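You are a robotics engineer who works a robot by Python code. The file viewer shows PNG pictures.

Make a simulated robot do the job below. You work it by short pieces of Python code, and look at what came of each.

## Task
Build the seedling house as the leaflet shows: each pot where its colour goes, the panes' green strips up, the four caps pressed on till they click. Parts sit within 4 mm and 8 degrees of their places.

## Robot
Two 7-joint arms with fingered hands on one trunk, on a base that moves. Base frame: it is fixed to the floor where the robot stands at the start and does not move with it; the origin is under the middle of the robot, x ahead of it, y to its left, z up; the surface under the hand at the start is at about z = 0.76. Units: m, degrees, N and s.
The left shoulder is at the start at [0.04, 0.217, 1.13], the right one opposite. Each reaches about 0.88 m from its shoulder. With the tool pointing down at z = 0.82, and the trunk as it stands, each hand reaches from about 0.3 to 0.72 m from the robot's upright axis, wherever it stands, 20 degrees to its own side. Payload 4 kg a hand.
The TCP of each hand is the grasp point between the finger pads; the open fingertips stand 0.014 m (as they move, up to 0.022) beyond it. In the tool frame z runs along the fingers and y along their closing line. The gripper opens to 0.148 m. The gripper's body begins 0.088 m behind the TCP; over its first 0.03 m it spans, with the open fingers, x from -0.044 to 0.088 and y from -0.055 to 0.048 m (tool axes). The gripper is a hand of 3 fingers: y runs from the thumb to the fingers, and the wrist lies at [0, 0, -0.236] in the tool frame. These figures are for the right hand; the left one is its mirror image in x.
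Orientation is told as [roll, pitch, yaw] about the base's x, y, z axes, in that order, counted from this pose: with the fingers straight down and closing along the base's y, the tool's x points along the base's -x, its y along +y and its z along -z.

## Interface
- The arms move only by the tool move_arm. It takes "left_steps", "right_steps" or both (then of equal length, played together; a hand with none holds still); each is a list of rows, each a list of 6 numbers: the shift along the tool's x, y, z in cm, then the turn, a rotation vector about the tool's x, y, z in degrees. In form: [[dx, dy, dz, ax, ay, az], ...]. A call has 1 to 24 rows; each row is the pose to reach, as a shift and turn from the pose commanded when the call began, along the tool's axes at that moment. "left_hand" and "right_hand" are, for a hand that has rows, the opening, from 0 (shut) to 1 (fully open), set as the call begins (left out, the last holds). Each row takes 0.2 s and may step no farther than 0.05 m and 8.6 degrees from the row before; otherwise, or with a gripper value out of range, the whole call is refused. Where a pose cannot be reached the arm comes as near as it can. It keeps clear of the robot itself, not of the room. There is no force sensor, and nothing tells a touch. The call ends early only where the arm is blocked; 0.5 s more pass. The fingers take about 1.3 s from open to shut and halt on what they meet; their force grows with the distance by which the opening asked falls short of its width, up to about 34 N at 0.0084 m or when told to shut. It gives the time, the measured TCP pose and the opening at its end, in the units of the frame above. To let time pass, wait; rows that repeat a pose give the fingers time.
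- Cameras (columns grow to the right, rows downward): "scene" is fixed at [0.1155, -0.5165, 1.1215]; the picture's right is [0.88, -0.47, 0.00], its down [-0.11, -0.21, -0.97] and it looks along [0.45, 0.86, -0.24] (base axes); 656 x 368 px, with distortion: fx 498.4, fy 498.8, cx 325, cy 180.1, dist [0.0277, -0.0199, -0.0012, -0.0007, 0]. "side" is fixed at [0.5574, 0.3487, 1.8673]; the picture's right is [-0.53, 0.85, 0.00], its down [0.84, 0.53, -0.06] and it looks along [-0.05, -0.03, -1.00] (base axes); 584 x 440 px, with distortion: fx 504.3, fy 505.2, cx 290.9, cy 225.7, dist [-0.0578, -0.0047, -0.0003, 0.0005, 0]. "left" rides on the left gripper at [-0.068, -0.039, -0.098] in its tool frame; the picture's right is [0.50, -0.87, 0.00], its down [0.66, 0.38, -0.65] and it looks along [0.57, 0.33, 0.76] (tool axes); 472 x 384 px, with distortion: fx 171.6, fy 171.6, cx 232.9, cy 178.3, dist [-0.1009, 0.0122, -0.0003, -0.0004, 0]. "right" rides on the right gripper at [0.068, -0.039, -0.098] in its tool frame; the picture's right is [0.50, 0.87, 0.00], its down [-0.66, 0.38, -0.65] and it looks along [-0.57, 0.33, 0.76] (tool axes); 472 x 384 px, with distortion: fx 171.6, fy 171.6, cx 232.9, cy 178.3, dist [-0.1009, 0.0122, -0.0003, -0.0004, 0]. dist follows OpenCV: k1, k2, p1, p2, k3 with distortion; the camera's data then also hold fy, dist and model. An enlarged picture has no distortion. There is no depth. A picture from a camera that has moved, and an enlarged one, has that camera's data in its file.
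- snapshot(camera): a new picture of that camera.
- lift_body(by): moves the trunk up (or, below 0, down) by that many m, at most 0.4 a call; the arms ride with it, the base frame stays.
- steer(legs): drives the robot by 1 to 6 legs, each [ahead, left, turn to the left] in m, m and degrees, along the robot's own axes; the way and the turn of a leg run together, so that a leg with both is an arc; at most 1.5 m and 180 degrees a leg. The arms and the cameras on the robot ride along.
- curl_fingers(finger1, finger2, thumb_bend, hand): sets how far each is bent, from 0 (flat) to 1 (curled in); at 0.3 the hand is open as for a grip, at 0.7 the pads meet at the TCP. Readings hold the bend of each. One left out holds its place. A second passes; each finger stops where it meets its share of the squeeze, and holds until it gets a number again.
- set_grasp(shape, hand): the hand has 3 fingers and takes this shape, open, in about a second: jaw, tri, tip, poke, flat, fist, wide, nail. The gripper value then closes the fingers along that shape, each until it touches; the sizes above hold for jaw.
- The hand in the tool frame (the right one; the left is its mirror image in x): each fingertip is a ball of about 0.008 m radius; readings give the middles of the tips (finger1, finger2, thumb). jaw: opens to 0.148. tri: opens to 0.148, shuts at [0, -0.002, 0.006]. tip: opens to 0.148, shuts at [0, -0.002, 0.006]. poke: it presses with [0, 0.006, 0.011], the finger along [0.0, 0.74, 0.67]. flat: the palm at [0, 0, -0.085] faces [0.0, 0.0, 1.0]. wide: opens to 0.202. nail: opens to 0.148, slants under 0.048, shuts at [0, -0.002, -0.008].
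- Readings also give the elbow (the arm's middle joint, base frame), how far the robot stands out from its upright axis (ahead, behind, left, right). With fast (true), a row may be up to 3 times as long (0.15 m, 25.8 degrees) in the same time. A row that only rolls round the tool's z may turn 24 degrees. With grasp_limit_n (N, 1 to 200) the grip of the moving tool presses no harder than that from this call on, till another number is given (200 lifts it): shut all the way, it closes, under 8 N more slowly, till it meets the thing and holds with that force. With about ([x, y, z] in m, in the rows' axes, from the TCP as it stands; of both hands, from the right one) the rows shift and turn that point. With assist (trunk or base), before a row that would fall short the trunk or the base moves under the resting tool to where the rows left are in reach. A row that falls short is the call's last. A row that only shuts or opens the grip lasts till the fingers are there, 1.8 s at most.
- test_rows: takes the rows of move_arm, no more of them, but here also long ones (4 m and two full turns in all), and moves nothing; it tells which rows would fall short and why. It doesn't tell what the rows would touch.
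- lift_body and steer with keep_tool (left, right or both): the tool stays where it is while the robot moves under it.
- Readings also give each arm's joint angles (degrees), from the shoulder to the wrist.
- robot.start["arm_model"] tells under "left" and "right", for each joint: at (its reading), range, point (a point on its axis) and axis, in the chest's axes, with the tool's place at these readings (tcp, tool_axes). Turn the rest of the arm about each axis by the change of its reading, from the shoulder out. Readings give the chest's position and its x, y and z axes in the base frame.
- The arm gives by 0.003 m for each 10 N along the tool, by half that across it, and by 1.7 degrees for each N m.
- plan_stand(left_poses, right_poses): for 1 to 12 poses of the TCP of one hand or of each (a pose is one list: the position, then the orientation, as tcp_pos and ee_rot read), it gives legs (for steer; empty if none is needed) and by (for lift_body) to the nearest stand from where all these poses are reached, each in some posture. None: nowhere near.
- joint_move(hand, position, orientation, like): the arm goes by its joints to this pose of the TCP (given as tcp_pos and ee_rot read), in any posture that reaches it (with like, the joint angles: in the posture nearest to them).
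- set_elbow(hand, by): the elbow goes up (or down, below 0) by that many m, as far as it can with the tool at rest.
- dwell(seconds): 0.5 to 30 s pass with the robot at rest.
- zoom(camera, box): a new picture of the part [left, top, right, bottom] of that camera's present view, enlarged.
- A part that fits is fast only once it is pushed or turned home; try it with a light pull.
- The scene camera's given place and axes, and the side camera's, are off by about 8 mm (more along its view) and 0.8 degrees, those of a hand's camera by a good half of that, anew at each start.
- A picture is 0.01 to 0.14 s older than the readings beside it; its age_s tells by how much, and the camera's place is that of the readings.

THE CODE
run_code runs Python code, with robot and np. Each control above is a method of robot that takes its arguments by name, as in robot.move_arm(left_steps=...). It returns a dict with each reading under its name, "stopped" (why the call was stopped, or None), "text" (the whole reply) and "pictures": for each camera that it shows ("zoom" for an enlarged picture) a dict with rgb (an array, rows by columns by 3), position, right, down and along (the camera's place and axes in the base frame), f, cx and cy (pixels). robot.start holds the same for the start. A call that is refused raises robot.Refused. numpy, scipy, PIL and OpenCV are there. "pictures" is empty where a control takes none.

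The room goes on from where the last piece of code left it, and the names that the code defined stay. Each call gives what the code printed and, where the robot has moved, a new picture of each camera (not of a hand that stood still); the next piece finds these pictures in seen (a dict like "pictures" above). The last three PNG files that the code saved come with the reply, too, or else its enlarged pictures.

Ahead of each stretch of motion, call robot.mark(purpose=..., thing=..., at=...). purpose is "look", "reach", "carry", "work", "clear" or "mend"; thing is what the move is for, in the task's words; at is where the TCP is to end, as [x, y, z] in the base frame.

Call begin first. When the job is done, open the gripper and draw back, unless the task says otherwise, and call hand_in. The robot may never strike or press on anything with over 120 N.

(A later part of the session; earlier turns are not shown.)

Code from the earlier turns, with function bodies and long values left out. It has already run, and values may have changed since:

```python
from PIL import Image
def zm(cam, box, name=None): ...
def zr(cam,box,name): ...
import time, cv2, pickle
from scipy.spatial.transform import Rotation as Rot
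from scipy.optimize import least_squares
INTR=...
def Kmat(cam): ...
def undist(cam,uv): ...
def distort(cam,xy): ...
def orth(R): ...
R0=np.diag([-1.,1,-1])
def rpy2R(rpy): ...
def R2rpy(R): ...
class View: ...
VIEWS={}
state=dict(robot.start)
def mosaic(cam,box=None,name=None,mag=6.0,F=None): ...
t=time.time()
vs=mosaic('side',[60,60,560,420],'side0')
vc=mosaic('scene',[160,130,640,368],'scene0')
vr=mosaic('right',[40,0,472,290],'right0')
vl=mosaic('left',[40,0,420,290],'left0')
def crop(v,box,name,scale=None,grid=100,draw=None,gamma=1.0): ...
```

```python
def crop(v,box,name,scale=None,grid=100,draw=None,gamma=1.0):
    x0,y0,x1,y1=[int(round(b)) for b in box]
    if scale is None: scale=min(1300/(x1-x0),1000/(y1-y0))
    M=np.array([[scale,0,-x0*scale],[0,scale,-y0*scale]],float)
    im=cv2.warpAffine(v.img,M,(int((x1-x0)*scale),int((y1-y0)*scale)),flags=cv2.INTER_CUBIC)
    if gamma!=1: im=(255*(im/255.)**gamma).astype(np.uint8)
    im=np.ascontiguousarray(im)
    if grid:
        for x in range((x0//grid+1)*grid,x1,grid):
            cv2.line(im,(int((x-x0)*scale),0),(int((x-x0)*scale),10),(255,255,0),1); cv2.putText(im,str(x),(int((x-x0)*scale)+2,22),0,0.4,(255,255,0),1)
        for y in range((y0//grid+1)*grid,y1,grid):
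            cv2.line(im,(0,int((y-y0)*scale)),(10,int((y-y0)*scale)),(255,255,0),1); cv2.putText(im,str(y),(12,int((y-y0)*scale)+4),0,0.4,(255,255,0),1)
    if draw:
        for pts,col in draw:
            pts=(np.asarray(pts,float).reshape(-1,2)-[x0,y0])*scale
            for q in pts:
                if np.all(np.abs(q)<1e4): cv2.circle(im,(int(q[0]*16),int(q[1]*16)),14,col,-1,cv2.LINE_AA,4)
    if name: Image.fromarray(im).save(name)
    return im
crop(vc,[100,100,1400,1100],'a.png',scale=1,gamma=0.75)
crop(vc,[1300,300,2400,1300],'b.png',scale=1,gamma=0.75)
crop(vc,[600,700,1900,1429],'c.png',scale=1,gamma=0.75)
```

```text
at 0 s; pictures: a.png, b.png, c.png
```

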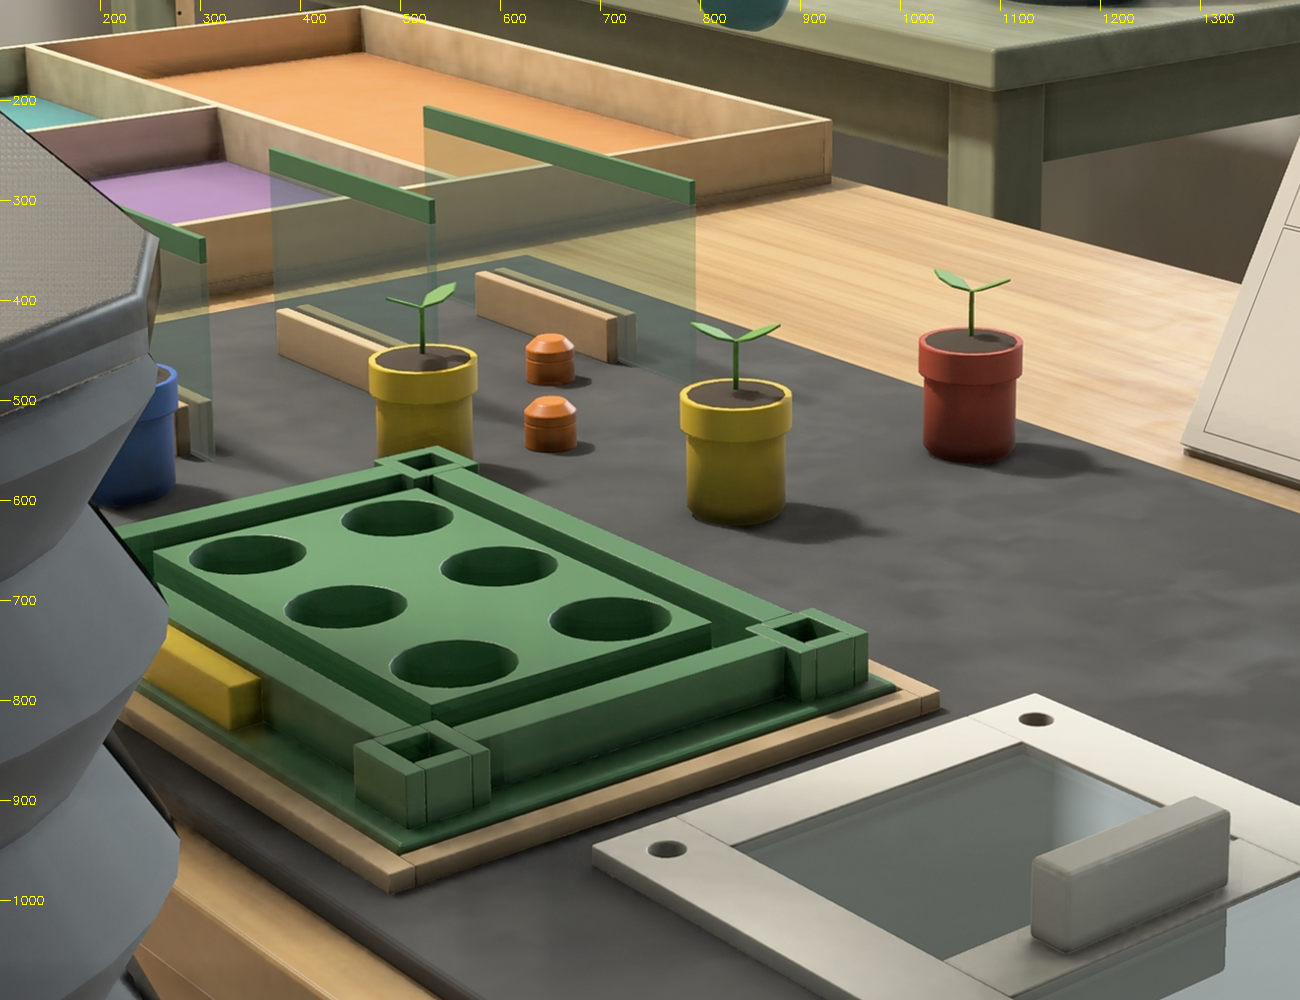

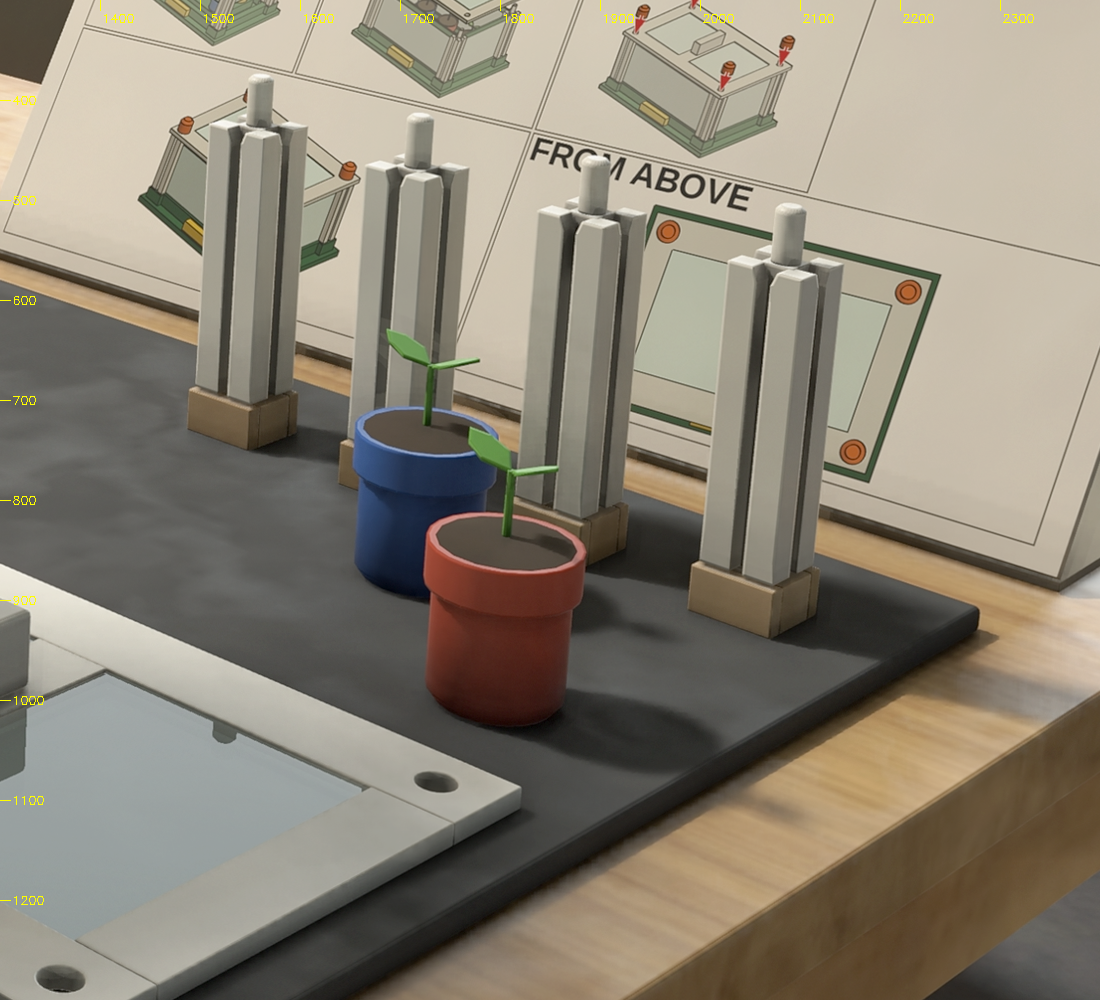

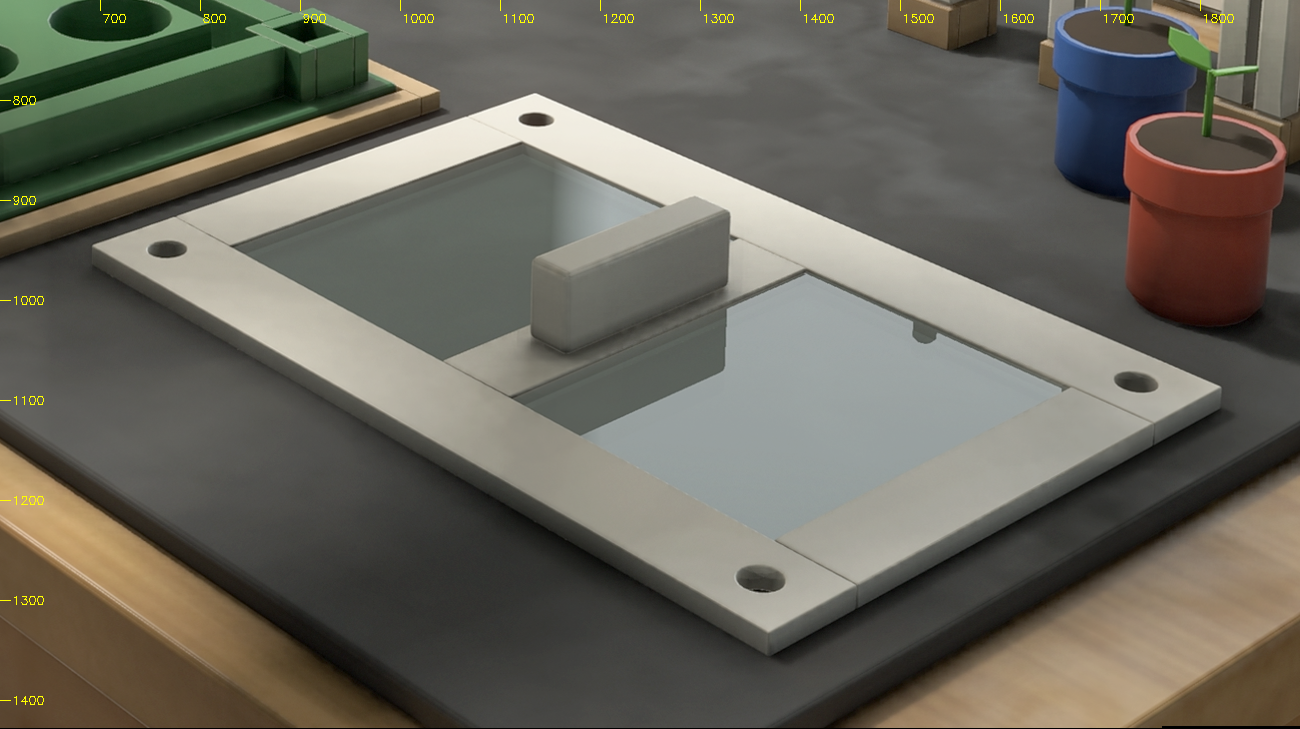

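```python
S=3077/1400; Rr=3281/1400; Ll=2894/1400
side_pts=dict(hNR=(297.5,158),hNL=(545,240),hFR=(242,316.5),hFL=(490,399.5),cNR=(286,136),cNL=(568,230),cFR=(219,327),cFL=(503,421),
 sNR=(633,219),sNL=(884,302),sFR=(579,381),sFL=(830,465),nR=(670,283),nM=(743,307),nL=(815,331),fR=(648,350),fM=(720,374),fL=(793,398),
 red2=(230,391),blue2=(282,478),yelA=(726,556),yelB=(886,525),red1=(678,696),blue1=(986,426),cap1=(1028,323),cap2=(1047,469),cap3=(855,590),cap4=(924,681),
 post1=(133,509),post2=(210,535),post3=(290,561),post4=(369,588),P1R=(992,338),P1L=(1246,420),P2R=(998,481),P2L=(1159,533),P3R=(956,609),P3L=(1118,662),P4R=(867,723),P4L=(1124,809),mNL=(1256,378),mFL=(1095,889),mFR=(116,560))
scene_pts=dict(hNL=(767,949),hFL=(1136,819),hFR=(1736,1082),hNR=(1360,1278),cNL=(692,946),cFL=(1135,793),cFR=(1821,1088),cNR=(1369,1331),sNR=(522,844),sFR=(907,729),sFL=(527,563),
 nL=(347,654),nM=(446,706),nR=(554,763),fL=(497,617),fM=(599,666),fR=(710,719),yelB=(523,459),yelA=(836,493),red1=(1070,442),blue2=(1726,730),red2=(1806,842),cap3=(651,500),cap4=(650,438),
 post4=(1560,378),post3=(1720,417),post2=(1896,459),post1=(2090,508),P4R=(792,280),P4L=(526,206),P3R=(532,300),P3L=(372,250),P2R=(303,337),mFL=(625,355),mFR=(2277,907))
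right_pts=dict(hNR=(536,284),hNL=(815,379),hFR=(511.5,466.5),hFL=(735.5,525),cNR=(516,252),cNL=(843,367),cFR=(492,476),cFL=(745,540),sFR=(822,521),sNL=(1158,442),red2=(522,548),blue2=(576,600),red1=(842,698),blue1=(1179,556),post1=(471,683),post2=(540,696),post4=(667,717),cap1=(1275,451))
left_pts=dict(mNL=(582,405),cap1=(741,151),P1L=(511,338),P2L=(370,97),cap2=(543,42))
obs=[(vs,k,(np.array(q)+.5)*S-.5) for k,q in side_pts.items()]+[(vc,k,np.array(q,float)) for k,q in scene_pts.items()]+[(vr,k,(np.array(q)+.5)*Rr-.5) for k,q in right_pts.items()]+[(vl,k,(np.array(q)+.5)*Ll-.5) for k,q in left_pts.items()]
def campose(v,c):
    return v.p0+v.R0@c[:3], v.R0@Rot.from_rotvec(c[3:6]).as_matrix()
def projp(v,X,p,R):
    Y=(np.atleast_2d(X)-p)@R
    return np.c_[Y[:,0]/Y[:,2]*v.f+v.cx,Y[:,1]/Y[:,2]*v.f+v.cy]
def rayp(v,uv,p,R):
    d=R@np.array([(uv[0]-v.cx)/v.f,(uv[1]-v.cy)/v.f,1]); return d/np.linalg.norm(d)
names=list(side_pts); views=[vs,vc,vr,vl]
X0=[]
for k in names:
    d=rayp(vs,(np.array(side_pts[k]))*S,vs.p0,vs.R0); X0.append(vs.p0+d*(0.8-vs.p0[2])/d[2])
sig=np.array([[.006,.006,.01]+[np.radians(.6)]*3]*2+[[.003]*3+[np.radians(.35)]*3]*2)
def res(x):
    c=x[:24].reshape(4,6); X=dict(zip(names,x[24:].reshape(-1,3)))
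    P={id(v):campose(v,c[i]) for i,v in enumerate(views)}
    r=[(projp(v,X[k],*P[id(v)])[0]-q)/1.5 for v,k,q in obs]
    e=[(c/sig).ravel()]
    for grp in (['hNR','hNL','hFR','hFL','cNR','cNL','cFR','cFL'],['sNR','sNL','sFR','sFL'],['nR','nM','nL','fR','fM','fL'],['red1','red2','blue1','blue2','yelA','yelB'],['cap1','cap2','cap3','cap4'],['post1','post2','post3','post4'],['P1R','P1L','P2R','P2L','P3R','P3L','P4R','P4L'],['mNL','mFL','mFR']):
        z=np.array([X[k][2] for k in grp]); e.append((z-z.mean())/0.0003)
    return np.concatenate(r+e)
sol=least_squares(res,np.r_[np.zeros(24),np.ravel(X0)],loss='soft_l1',x_scale=0.001)
c=sol.x[:24].reshape(4,6); XP=dict(zip(names,sol.x[24:].reshape(-1,3)))
print(np.c_[c[:,:3]*1000,np.degrees(c[:,3:])]); c_init=c.copy()
r=res(sol.x)[:2*len(obs)].reshape(-1,2)*1.5; print('rms',np.sqrt((r**2).mean()),[(v.cam,k,q.round(1)) for (v,k,_),q in zip(obs,r) if np.abs(q).max()>3])
d=XP['mFL']-XP['mFR']; th=np.arctan2(d[1],d[0])-np.pi/2; print('table yaw',np.degrees(th))
Tt=Rot.from_euler('z',th).as_matrix()
for k in names: print(k,XP[k],(Tt.T@XP[k]))
```

```text
[[ -2.1289  -2.3883  -3.9648  -0.4725  -0.0348   0.1088]
 [ -0.8082   3.7224 -13.4656   0.7105  -0.2359  -0.5292]
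 [  2.4698   0.5189   1.6307   0.3741  -0.0575  -0.1054]
 [  0.502   -0.0867  -1.5372   0.1     -0.0034   0.0283]]
rms 1.7345315342714516 [('side', 'sNL', array([ 4.4, -2.2])), ('side', 'post1', array([-3. , -1.4])), ('side', 'P2L', array([-3.5, -0. ])), ('side', 'mFR', array([ 5. , -0.4])), ('right', 'red2', array([-1.4,  8.9])), ('right', 'blue2', array([ 0.1, 12.1])), ('right', 'post1', array([7.6, 5.2])), ('right', 'post4', array([-7.1, -0.4])), ('right', 'cap1', array([6.5, 2.5]))]
table yaw 13.615690992366659
hNR [ 0.4498 -0.0545  0.7701] [ 0.4243 -0.1588  0.7701]
hNL [0.4005 0.1513 0.77  ] [0.4249 0.0528 0.77  ]
hFR [ 0.5826 -0.0225  0.7699] [ 0.5609 -0.159   0.7699]
hFL [0.5332 0.1829 0.77  ] [0.5613 0.0523 0.77  ]
cNR [ 0.4399 -0.0722  0.7701] [ 0.4105 -0.1737  0.7701]
cNL [0.3837 0.1628 0.7699] [0.4112 0.0679 0.7699]
cFR [ 0.5995 -0.0338  0.7698] [ 0.5747 -0.174   0.7698]
cFL [0.5426 0.2011 0.7699] [0.5747 0.0677 0.7699]
sNR [0.3512 0.205  0.7884] [0.3896 0.1165 0.7884]
sNL [0.3005 0.4095 0.7883] [0.3885 0.3272 0.7883]
sFR [0.484  0.2369 0.7882] [0.5261 0.1164 0.7882]
sFL [0.4343 0.4403 0.7882] [0.5258 0.3256 0.7882]
nR [0.379  0.257  0.7884] [0.4288 0.1605 0.7884]
nM [0.3648 0.316  0.7884] [0.429  0.2212 0.7884]
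nL [0.3506 0.3745 0.7884] [0.4289 0.2814 0.7884]
fR [0.4336 0.2704 0.7883] [0.4851 0.1607 0.7883]
fM [0.4196 0.3288 0.7884] [0.4852 0.2208 0.7884]
fL [0.4053 0.3877 0.7884] [0.4851 0.2814 0.7884]
red2 [0.635  0.0142 0.8081] [ 0.6205 -0.1357  0.8081]
blue2 [0.6702 0.0849 0.8081] [ 0.6713 -0.0753  0.8081]
yelA [0.5393 0.4076 0.8082] [0.6201 0.2692 0.8082]
yelB [0.4535 0.4995 0.8081] [0.5583 0.3787 0.8081]
red1 [0.6497 0.4329 0.808 ] [0.7334 0.2678 0.808 ]
blue1 [0.3465 0.525  0.8082] [0.4604 0.4287 0.8082]
cap1 [0.2536 0.5148 0.7805] [0.3677 0.4406 0.7805]
cap2 [0.3456 0.589  0.7808] [0.4745 0.4911 0.7808]
cap3 [0.5077 0.5096 0.781 ] [0.6134 0.3758 0.781 ]
cap4 [0.5396 0.593  0.7809] [0.6641 0.4493 0.7809]
post1 [0.7383 0.0234 0.8824] [ 0.723  -0.151   0.8824]
post2 [0.7242 0.0816 0.8826] [ 0.7231 -0.0912  0.8826]
post3 [0.7096 0.1402 0.8825] [ 0.7227 -0.0308  0.8825]
post4 [0.6955 0.199  0.8825] [0.7228 0.0297 0.8825]
P1R [0.2971 0.4873 0.8512] [0.4034 0.4036 0.8512]
P1L [0.2491 0.6793 0.8512] [0.402  0.6016 0.8512]
P2R [0.3856 0.5466 0.8513] [0.5034 0.4405 0.8513]
P2L [0.356  0.6664 0.8512] [0.5029 0.5639 0.8512]
P3R [0.4828 0.5695 0.8512] [0.6033 0.4398 0.8512]
P3L [0.453  0.6907 0.8511] [0.6029 0.5646 0.8511]
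P4R [0.589  0.5575 0.8512] [0.7037 0.4032 0.8512]
P4L [0.5422 0.7498 0.8512] [0.7035 0.6011 0.8512]
mNL [0.1889 0.6967 0.7628] [0.3476 0.6327 0.7628]
mFL [0.6068 0.7978 0.7629] [0.7776 0.6325 0.7629]
mFR [ 0.8005 -0.002   0.7628] [ 0.7776 -0.1904  0.7628]
at 0 s; pictures: none, as the robot has not moved
```

```python
v1=mosaic('scene',[0,60,260,368],mag=3); crop(v1,[0,0,v1.img.shape[1],v1.img.shape[0]],'a.png',scale=1,gamma=0.7)
v2=mosaic('side',[150,0,460,150],mag=3); crop(v2,[0,0,v2.img.shape[1],v2.img.shape[0]],'b.png',scale=1,gamma=0.6)
v3=mosaic('scene',[280,0,430,175],'scene0hand'); crop(v3,[0,0,v3.img.shape[1],v3.img.shape[0]],'c.png',scale=1,gamma=0.7)
def onplane(v,uv,z,c):
    p,R=campose(v,c); d=rayp(v,uv,p,R); return p+d*(z-p[2])/d[2]
for q in [(470,95),(650,155),(880,232),(1300,372)]:
    print(Tt.T@onplane(vs,np.array(q)*S,0.757,c_init[0]))
for q in [(460,32),(700,135),(1000,262),(1380,420)]:
    print(Tt.T@onplane(vr,np.array(q)*Rr,0.757,c_init[2]))
```

```text
[ 0.3276 -0.0462  0.757 ]
[0.3281 0.1098 0.757 ]
[0.329  0.3083 0.757 ]
[0.3303 0.6676 0.757 ]
[ 0.3263 -0.2163  0.757 ]
[ 0.3266 -0.0798  0.757 ]
[0.3264 0.1373 0.757 ]
[0.3245 0.5256 0.757 ]
at 0 s; pictures: a.png, b.png, c.png
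```

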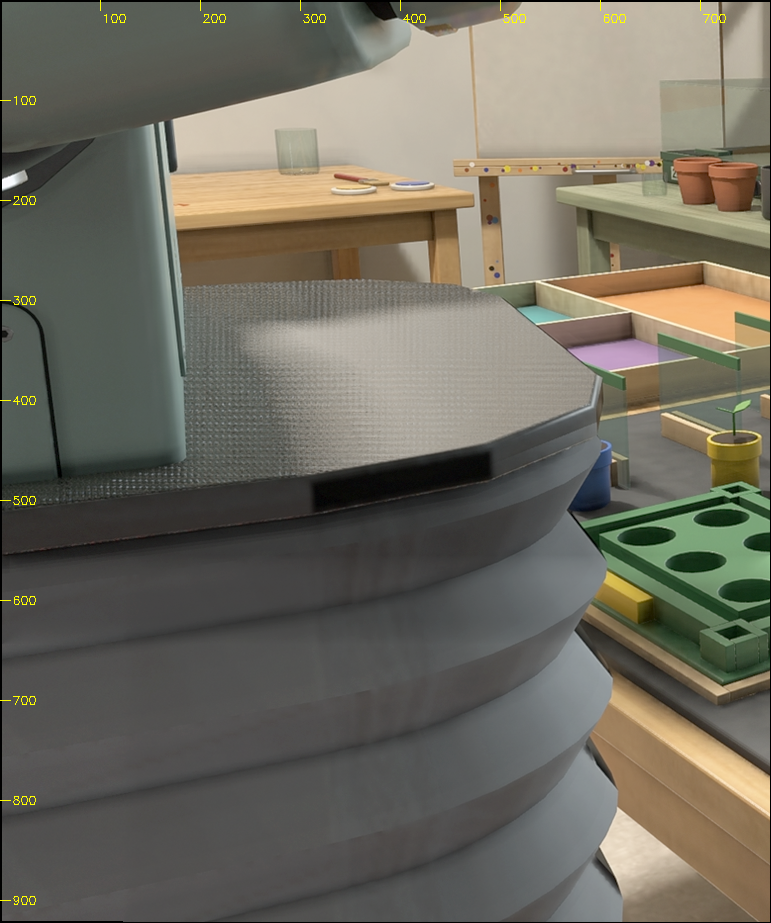

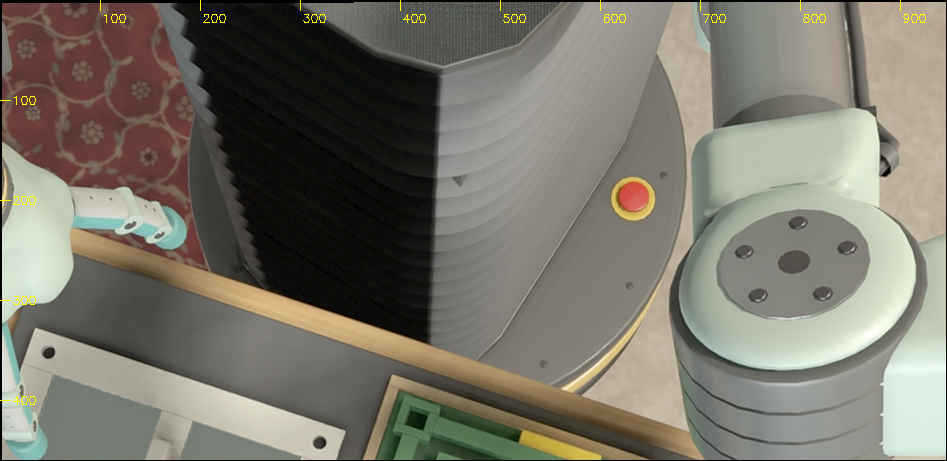

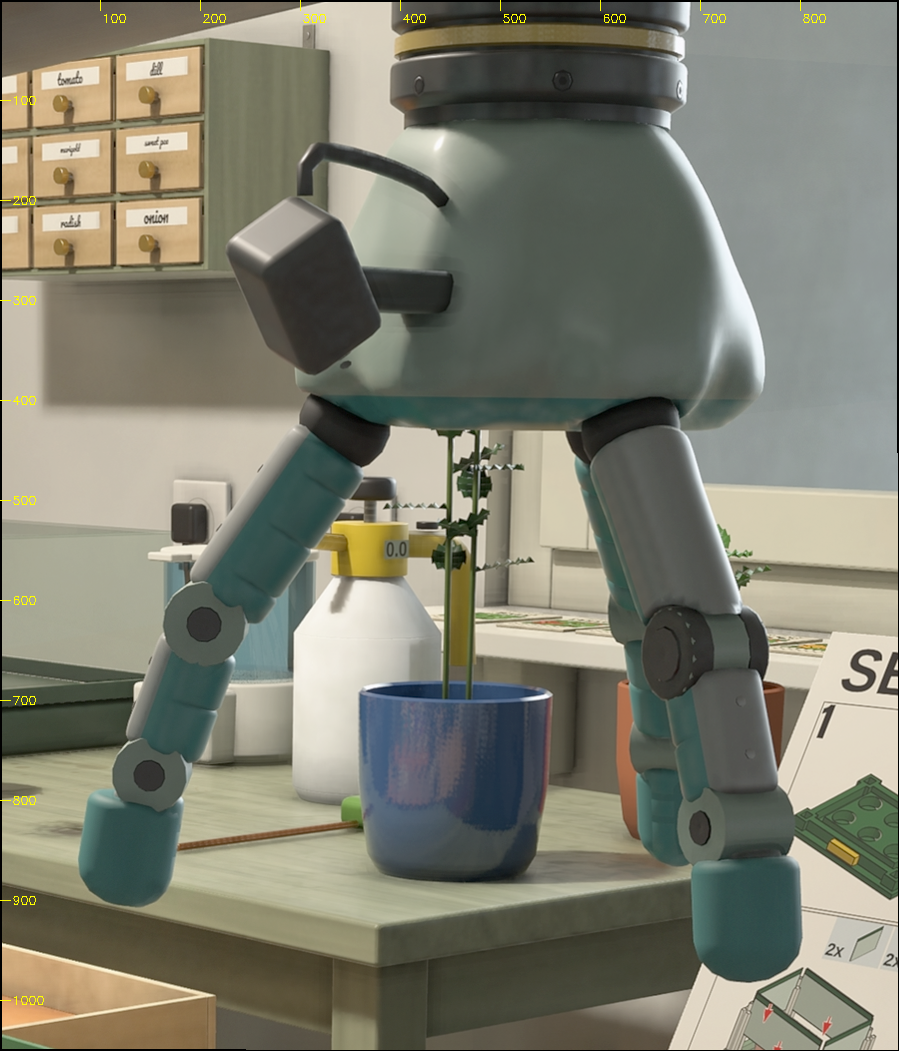

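```python
for z in (0.93,0.95,0.97):
    print(z,'side',[onplane(v2,q,z,c_init[0])[:2].round(3) for q in [(300,3),(378,50),(443,68),(517,46),(570,3)]])
    print('  scene',[onplane(v1,q,z,c_init[1])[:2].round(3) for q in [(312,483),(492,443),(588,405),(600,378),(500,297),(445,283)]])
for q in [(600,390),(606,570),(612,690),(618,810),(622,900)]:
    p,R=campose(v1,c_init[1]); d=rayp(v1,q,p,R); n=np.array([d[1],-d[0]]); n/=np.linalg.norm(n); print(q,n,n@p[:2])
AM=robot.start['arm_model']
def fk(side,q,full=False):
    m=AM[side]; R=np.eye(3); t=np.zeros(3); pts=[];axs=[]
    for i in range(7):
        a=np.array(m['axis'][i]); a=a/np.linalg.norm(a); p=np.array(m['point'][i])
        pts.append(R@p+t); axs.append(R@a)
        Ri=Rot.from_rotvec(a*np.radians(q[i]-m['at'][i])).as_matrix()
        t=R@(p-Ri@p)+t; R=R@Ri
    P=R@np.array(m['tcp'])+t; Rt=R@orth(np.array(m['tool_axes']).T)
    return (P,Rt,np.array(pts),np.array(axs)) if full else (P,Rt)
CP=np.array(state['chest position']); CR=orth(np.array(state['chest axes']).T)
for s in('left','right'):
    P,R,pts,ax=fk(s,state[s+'_joint angles'],True); print(s,CP+CR@P,state[s+'_tcp_pos'],R2rpy(CR@R)); print(CP+pts@CR.T)
    print(np.linalg.norm(pts[3]-pts[1]),np.linalg.norm(pts[5]-pts[3]),np.linalg.norm(P-pts[5]))
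def T2B(u,v,z): return Tt@np.array([u,v,z])
L=[list(T2B(*p))+[0,0,13.6] for p in [(0.733,0.268,0.81),(0.7035,0.502,0.87),(0.389,0.326,0.9),(0.368,0.44,0.78),(0.389,0.221,0.87),(0.389,0.116,0.9)]]
Rp=[list(T2B(*p))+[0,0,13.6] for p in [(0.723,-0.151,0.91),(0.723,0.03,0.91),(0.389,0.326,0.9),(0.526,0.326,0.9),(0.671,-0.075,0.81)]]
print(robot.plan_stand(left_poses=L,right_poses=Rp)['text'])
```

```text
0.93 side [array([0.191, 0.017]), array([0.19 , 0.076]), array([0.178, 0.117]), array([0.141, 0.149]), array([0.099, 0.163])]
  scene [array([0.143, 0.112]), array([0.219, 0.139]), array([0.274, 0.186]), array([0.293, 0.238]), array([0.289, 0.491]), array([0.265, 0.56 ])]
0.95 side [array([0.198, 0.024]), array([0.198, 0.082]), array([0.186, 0.122]), array([0.15 , 0.154]), array([0.109, 0.167])]
  scene [array([0.139, 0.045]), array([0.208, 0.069]), array([0.257, 0.111]), array([0.274, 0.158]), array([0.27 , 0.384]), array([0.249, 0.446])]
0.97 side [array([0.206, 0.031]), array([0.206, 0.087]), array([0.194, 0.127]), array([0.159, 0.158]), array([0.119, 0.171])]
  scene [array([ 0.136, -0.022]), array([ 0.196, -0.   ]), array([0.239, 0.037]), array([0.254, 0.078]), array([0.252, 0.277]), array([0.232, 0.332])]
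(600, 390) [ 0.9723 -0.2338] 0.22881021688965728
(606, 570) [ 0.9727 -0.2319] 0.22785622635194033
(612, 690) [ 0.9727 -0.2319] 0.22785469130583683
(618, 810) [ 0.9727 -0.2319] 0.22785309391804562
(622, 900) [ 0.9728 -0.2316] 0.22767932538050745
left [0.1612 0.5709 1.1136] [0.1647, 0.5881, 1.1067] [ 0.9301 -0.4138 -0.0801]
[[0.0401 0.1465 1.1289]
 [0.0401 0.2167 1.129 ]
 [0.1334 0.2522 1.1742]
 [0.337  0.3598 1.2892]
 [0.2937 0.4378 1.3184]
 [0.1594 0.5671 1.3492]
 [0.1599 0.568  1.2943]]
0.36643018254815407 0.2794549897829565 0.23563287122245963
right [ 0.4477 -0.0014  1.0244] [0.4521, 0.0149, 1.0244] [ 0.9189 -0.2087 -0.1871]
[[ 0.0401 -0.1463  1.129 ]
 [ 0.0401 -0.2164  1.129 ]
 [ 0.1432 -0.2429  1.1549]
 [ 0.3902 -0.2758  1.2196]
 [ 0.428  -0.1918  1.2378]
 [ 0.4469 -0.0052  1.26  ]
 [ 0.4471 -0.0043  1.2051]]
0.36652515702484845 0.27938613311146215 0.2356231100649456
legs: None
by: None
at 0 s; pictures: scene, side
```

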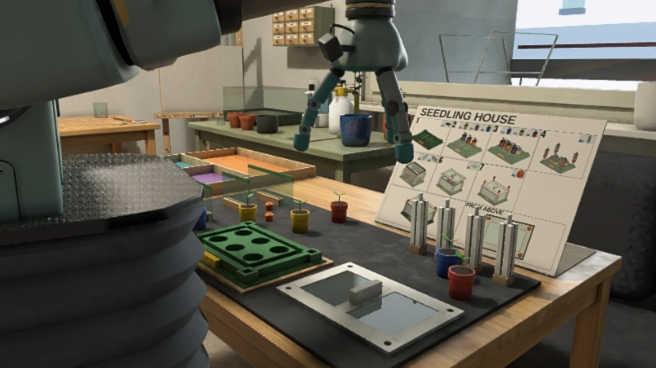

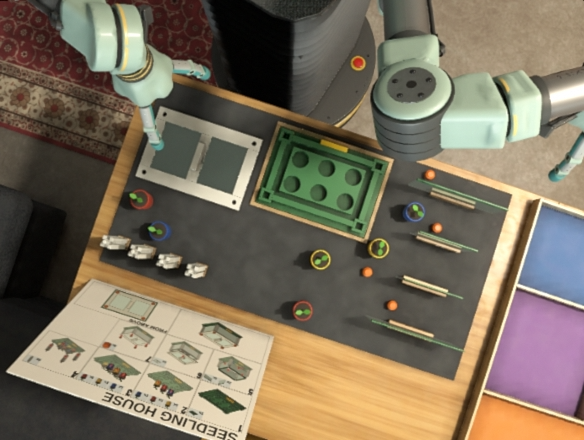

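```python
t=time.time()
def ok(side,pos,yaw=0):
    r=robot.plan_stand(**{side+'_poses':[list(map(float,pos))+[0,0,float(yaw)]]})
    return r
r=ok('left',[0.3,0.05,0.87]); print({k:v for k,v in r.items() if k!='pictures'},time.time()-t)
for pos in [(0.30,0.16,0.88),(0.30,-0.05,0.88),(0.28,0.27,0.78),(0.646,0.1,0.81),(0.617,0.33,0.87),(0.34,0.05,0.81),(0.34,0.11,0.81),(0.34,-0.01,0.81)]:
    r=ok('left',pos); print('L',pos,r['legs'],r['by'])
for pos in [(0.636,-0.32,0.9),(0.636,-0.14,0.9),(0.30,0.16,0.88),(0.44,0.16,0.88),(0.30,-0.05,0.88),(0.34,-0.01,0.81),(0.34,0.11,0.81)]:
    r=ok('right',pos); print('R',pos,r['legs'],r['by'])
print(time.time()-t)
```

```text
{'stopped': None, 'text': 'legs: []\nby: 0.0', 'legs': [], 'by': 0.0} 0.1652233600616455
L (0.3, 0.16, 0.88) [] -0.1
L (0.3, -0.05, 0.88) [] 0.0
L (0.28, 0.27, 0.78) [] 0.0
L (0.646, 0.1, 0.81) [[0.0, 0.0, -30.0]] 0.0
L (0.617, 0.33, 0.87) [[0.075, 0.0, 0.0]] 0.0
L (0.34, 0.05, 0.81) [] 0.1
L (0.34, 0.11, 0.81) [] 0.0
L (0.34, -0.01, 0.81) [] 0.1
R (0.636, -0.32, 0.9) [[0.075, -0.075, 0.0]] 0.0
R (0.636, -0.14, 0.9) [[0.075, 0.0, 0.0]] 0.0
R (0.3, 0.16, 0.88) [] 0.0
R (0.44, 0.16, 0.88) [[0.0, 0.075, 0.0]] 0.0
R (0.3, -0.05, 0.88) [] 0.0
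R (0.34, -0.01, 0.81) [] 0.0
R (0.34, 0.11, 0.81) [] 0.0
3.1149868965148926
at 0 s; pictures: scene, side
```

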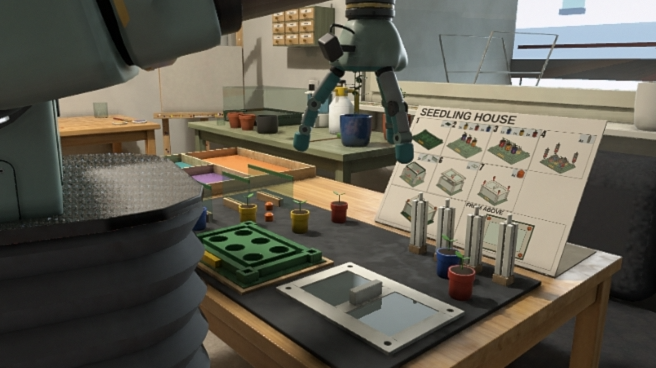

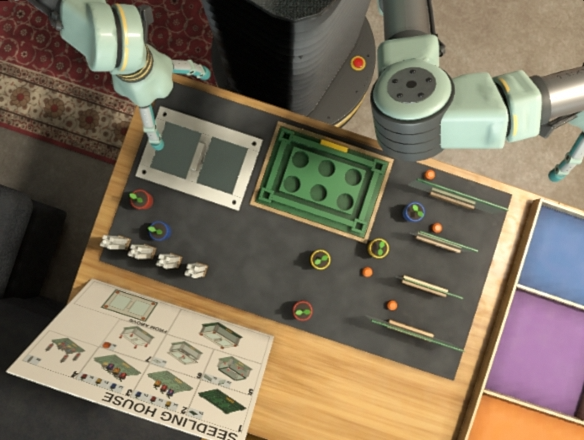

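```python
CMD={s:(np.array(state[s+'_tcp_pos']),rpy2R(state[s+'_ee_rot'])) for s in('left','right')}
def row_of(side,P,R,ref=None):
    P0,R0_=ref if ref is not None else CMD[side]
    return list(map(float,np.r_[R0_.T@(np.asarray(P)-P0)*100,Rot.from_matrix(R0_.T@R).as_rotvec(degrees=True)]))
def Ryaw(y): return rpy2R([0,0,y])
def tr(side,poses):
    r=robot.test_rows(**{side+'_steps':[row_of(side,P,R) for P,R in poses]}); return r
r=tr('left',[((0.4,0.33,0.95),Ryaw(0)),((0.617,0.33,0.87),Ryaw(0))]); print({k:v for k,v in r.items() if k!='pictures'})
for pos in [(0.30,0.16,0.88),(0.30,-0.05,0.88),(0.28,0.27,0.78),(0.646,0.1,0.81),(0.63,0.1,0.81),(0.66,0.2,0.81),(0.67,0.2,0.88),(0.34,0.05,0.81),(0.34,-0.01,0.81)]:
    print('L',pos,tr('left',[((0.4,0.33,0.95),Ryaw(0)),(pos,Ryaw(0))])['text'])
for pos in [(0.636,-0.32,0.9),(0.636,-0.14,0.9),(0.30,0.16,0.88),(0.44,0.16,0.88),(0.30,-0.05,0.88),(0.34,-0.01,0.81),(0.34,0.11,0.81)]:
    print('R',pos,tr('right',[((0.45,-0.1,0.95),Ryaw(0)),(pos,Ryaw(0))])['text'])
```

```text
{'stopped': None, 'text': 'every row is in reach\nleft fingertips at the last pose, as now bent (base frame): [[0.688, 0.368, 0.864], [0.546, 0.369, 0.863], [0.617, 0.246, 0.864]]', 'every row is in reach': '', 'left fingertips at the last pose, as now bent (base frame)': [[0.688, 0.368, 0.864], [0.546, 0.369, 0.863], [0.617, 0.246, 0.864]]}
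L (0.3, 0.16, 0.88) left hand would fall short: row 2 (row 2: the arm would meet the robot's body; short by 0.186 m and 0.0 degrees; the last pose is in reach with the trunk moved by 0.05 m; with assist the robot looks for a place from which the rows are in reach)
left fingertips at the last pose, as now bent (base frame): [[0.371, 0.199, 0.873], [0.229, 0.199, 0.873], [0.299, 0.076, 0.873]]
L (0.3, -0.05, 0.88) left hand would fall short: row 2 (row 2: the arm would meet the robot's body; short by 0.387 m and 0.0 degrees; another posture of the arm reaches the last pose; with assist the robot looks for a place from which the rows are in reach)
left fingertips at the last pose, as now bent (base frame): [[0.37, -0.011, 0.873], [0.228, -0.011, 0.873], [0.299, -0.134, 0.873]]
L (0.28, 0.27, 0.78) left hand would fall short: row 2 (row 2: the arm would meet the robot's body; short by 0.013 m and 0.0 degrees; another posture of the arm reaches the last pose; with assist the robot looks for a place from which the rows are in reach)
left fingertips at the last pose, as now bent (base frame): [[0.351, 0.309, 0.773], [0.209, 0.309, 0.772], [0.28, 0.186, 0.773]]
L (0.646, 0.1, 0.81) left hand would fall short: row 2 (row 2: the arm would meet the robot's body; short by 0.329 m and 0.0 degrees; another posture of the arm reaches the last pose; with assist the robot looks for a place from which the rows are in reach)
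left fingertips at the last pose, as now bent (base frame): [[0.717, 0.138, 0.804], [0.575, 0.139, 0.803], [0.645, 0.016, 0.804]]
L (0.63, 0.1, 0.81) left hand would fall short: row 2 (row 2: the arm would meet the robot's body; short by 0.32 m and 0.0 degrees; another posture of the arm reaches the last pose; with assist the robot looks for a place from which the rows are in reach)
left fingertips at the last pose, as now bent (base frame): [[0.701, 0.138, 0.804], [0.559, 0.139, 0.803], [0.629, 0.016, 0.804]]
L (0.66, 0.2, 0.81) every row is in reach
left fingertips at the last pose, as now bent (base frame): [[0.731, 0.238, 0.804], [0.589, 0.239, 0.803], [0.66, 0.115, 0.804]]
L (0.67, 0.2, 0.88) left hand would fall short: row 2 (row 2: the arm would meet the robot's body; short by 0.224 m and 0.0 degrees; another posture of the arm reaches the last pose; with assist the robot looks for a place from which the rows are in reach)
left fingertips at the last pose, as now bent (base frame): [[0.741, 0.238, 0.874], [0.599, 0.239, 0.873], [0.669, 0.115, 0.874]]
L (0.34, 0.05, 0.81) left hand would fall short: row 2 (row 2: the arm would meet the robot's body; short by 0.305 m and 0.0 degrees; the last pose is in reach with the trunk moved by -0.05 m; with assist the robot looks for a place from which the rows are in reach)
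left fingertips at the last pose, as now bent (base frame): [[0.411, 0.089, 0.803], [0.269, 0.089, 0.803], [0.339, -0.034, 0.803]]
L (0.34, -0.01, 0.81) left hand would fall short: row 2 (row 2: the arm would meet the robot's body; short by 0.362 m and 0.0 degrees; the last pose is in reach with the trunk moved by 0.05 m; with assist the robot looks for a place from which the rows are in reach)
left fingertips at the last pose, as now bent (base frame): [[0.41, 0.029, 0.803], [0.268, 0.029, 0.803], [0.339, -0.094, 0.803]]
R (0.636, -0.32, 0.9) every row is in reach
right fingertips at the last pose, as now bent (base frame): [[0.563, -0.28, 0.893], [0.705, -0.28, 0.893], [0.634, -0.403, 0.893]]
R (0.636, -0.14, 0.9) every row is in reach
right fingertips at the last pose, as now bent (base frame): [[0.563, -0.1, 0.893], [0.705, -0.1, 0.893], [0.634, -0.223, 0.893]]
R (0.3, 0.16, 0.88) every row is in reach
right fingertips at the last pose, as now bent (base frame): [[0.227, 0.199, 0.874], [0.369, 0.199, 0.874], [0.298, 0.076, 0.873]]
R (0.44, 0.16, 0.88) every row is in reach
right fingertips at the last pose, as now bent (base frame): [[0.367, 0.199, 0.874], [0.509, 0.2, 0.874], [0.438, 0.076, 0.874]]
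R (0.3, -0.05, 0.88) every row is in reach
right fingertips at the last pose, as now bent (base frame): [[0.227, -0.011, 0.873], [0.369, -0.011, 0.873], [0.298, -0.134, 0.873]]
R (0.34, -0.01, 0.81) every row is in reach
right fingertips at the last pose, as now bent (base frame): [[0.267, 0.03, 0.803], [0.409, 0.03, 0.803], [0.338, -0.093, 0.803]]
R (0.34, 0.11, 0.81) every row is in reach
right fingertips at the last pose, as now bent (base frame): [[0.267, 0.15, 0.803], [0.409, 0.15, 0.804], [0.338, 0.027, 0.803]]
at 0 s; pictures: scene, side
```

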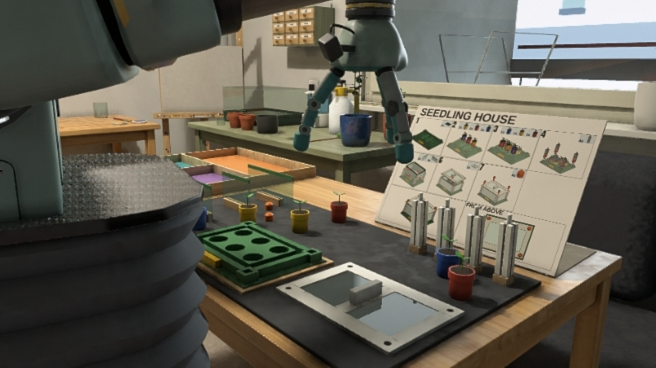

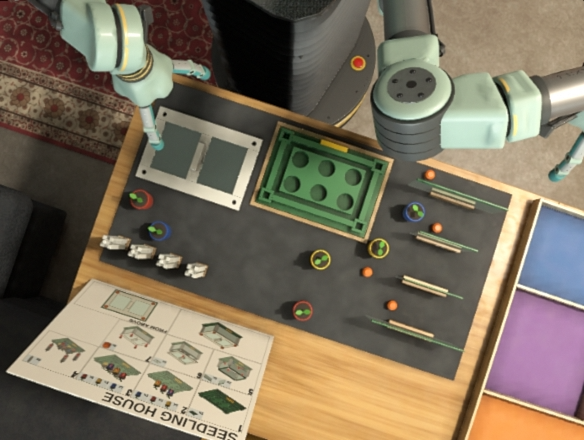

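```python
crop(vs,[1150,370,2070,1140],'a.png',scale=1.35,gamma=0.75)
crop(vs,[240,1050,950,1360],'b.png',scale=1.9,gamma=1.0)
crop(vr,[1060,1170,1620,1720],'c.png',scale=1.9,gamma=0.75)
```

```text
at 0 s; pictures: a.png, b.png, c.png
```

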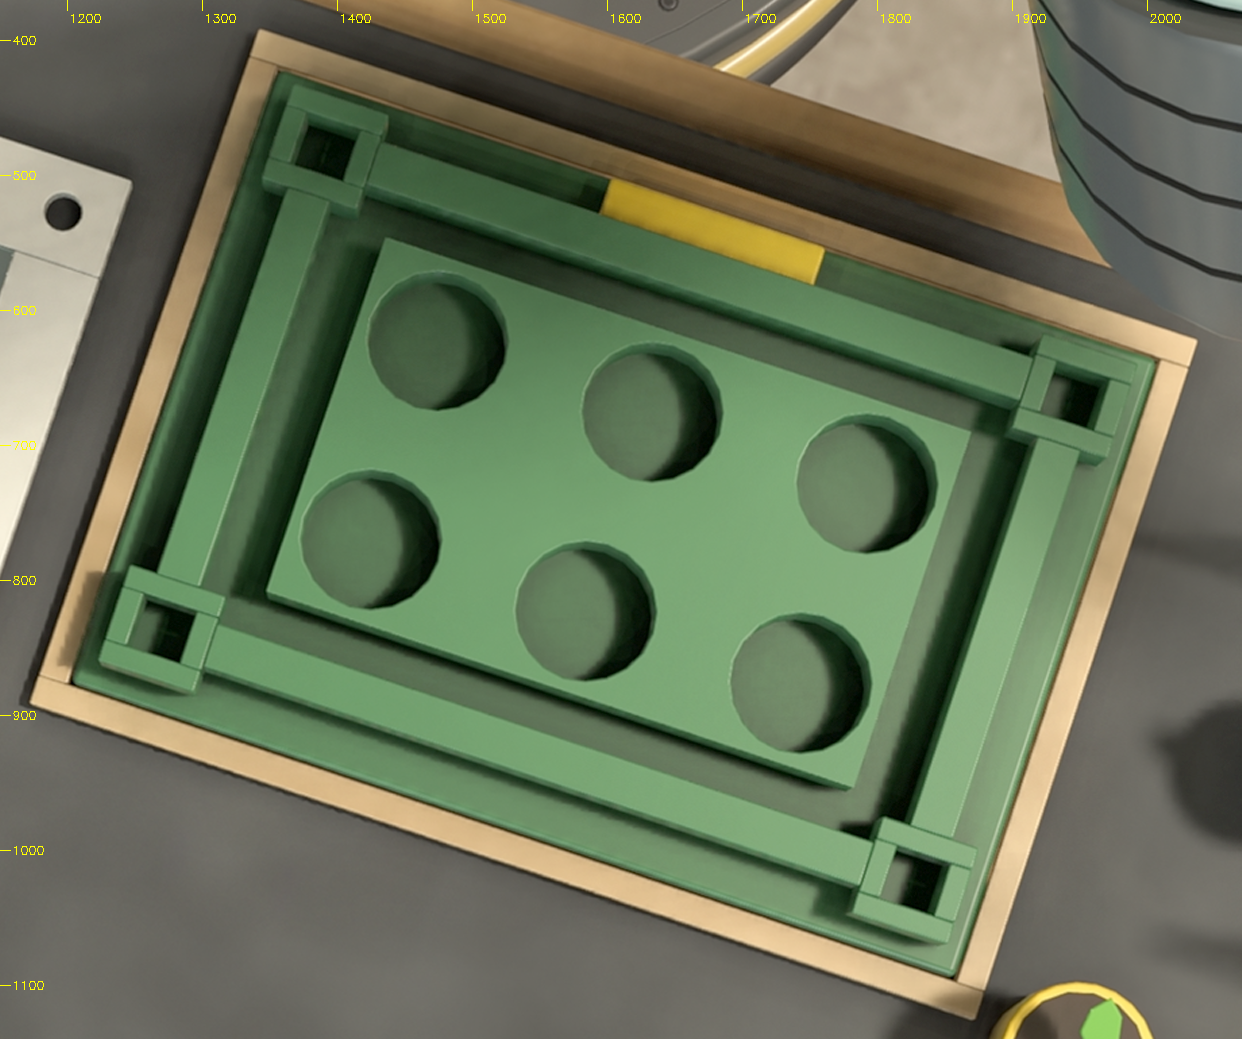

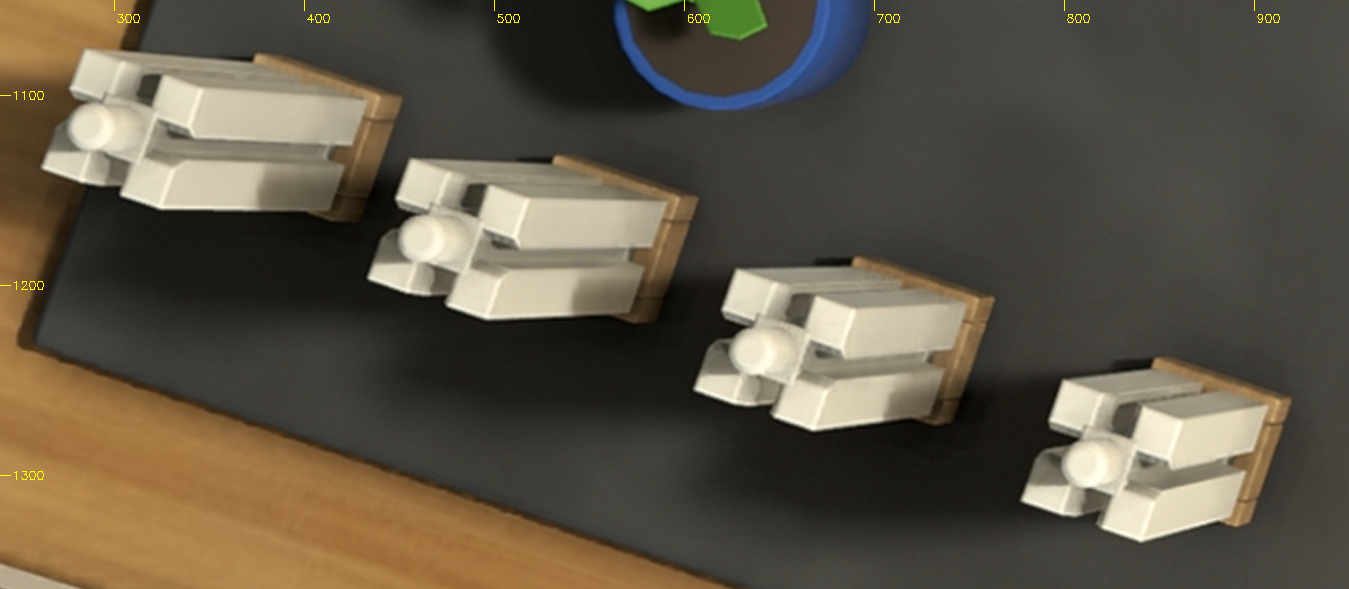

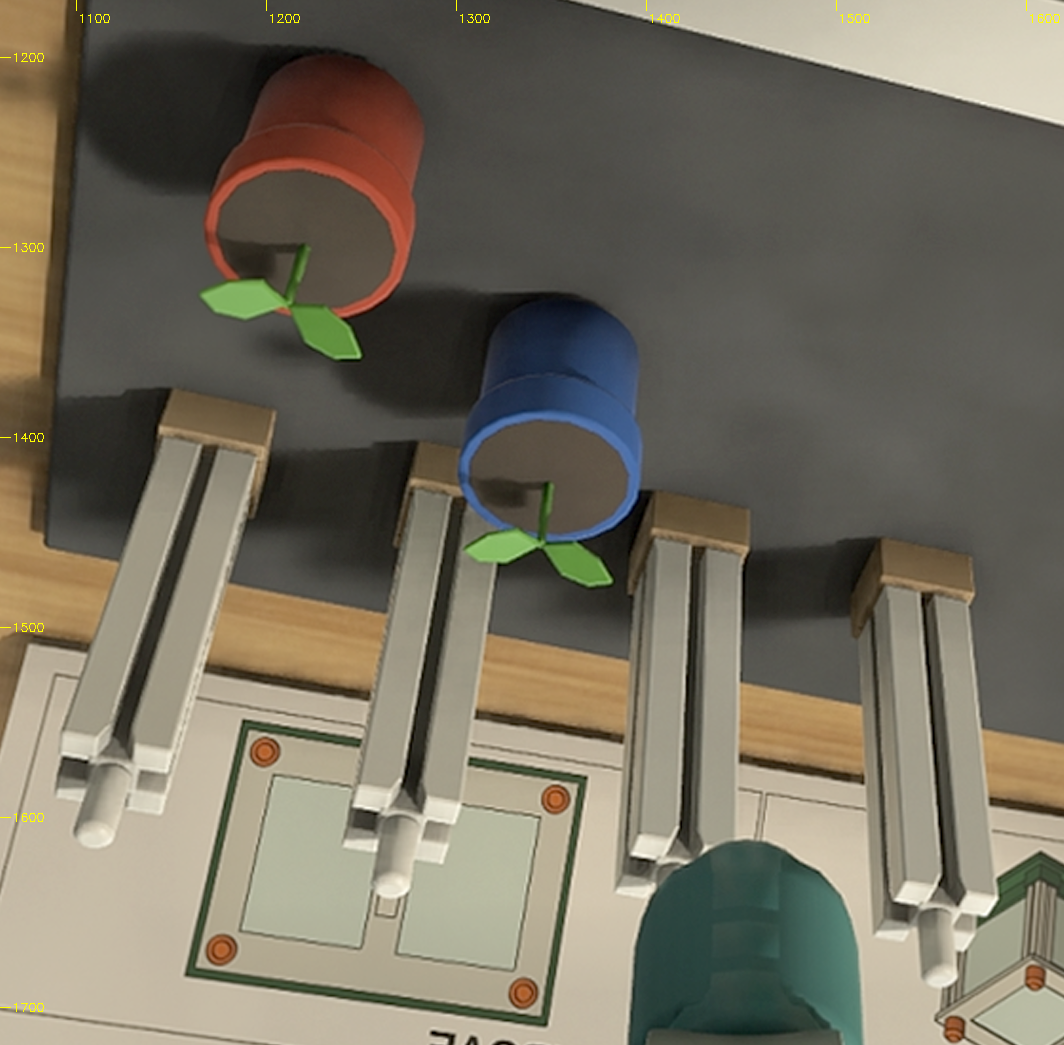

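```python
crop(vc,[1970,490,2200,950],'a.png',scale=2.3,gamma=0.9,grid=50)
crop(vc,[440,180,900,640],'b.png',scale=2.3,gamma=0.8,grid=50)
crop(vs,[2080,660,2780,1230],'c.png',scale=1.8,gamma=0.8)
```

```text
at 0 s; pictures: a.png, b.png, c.png
```

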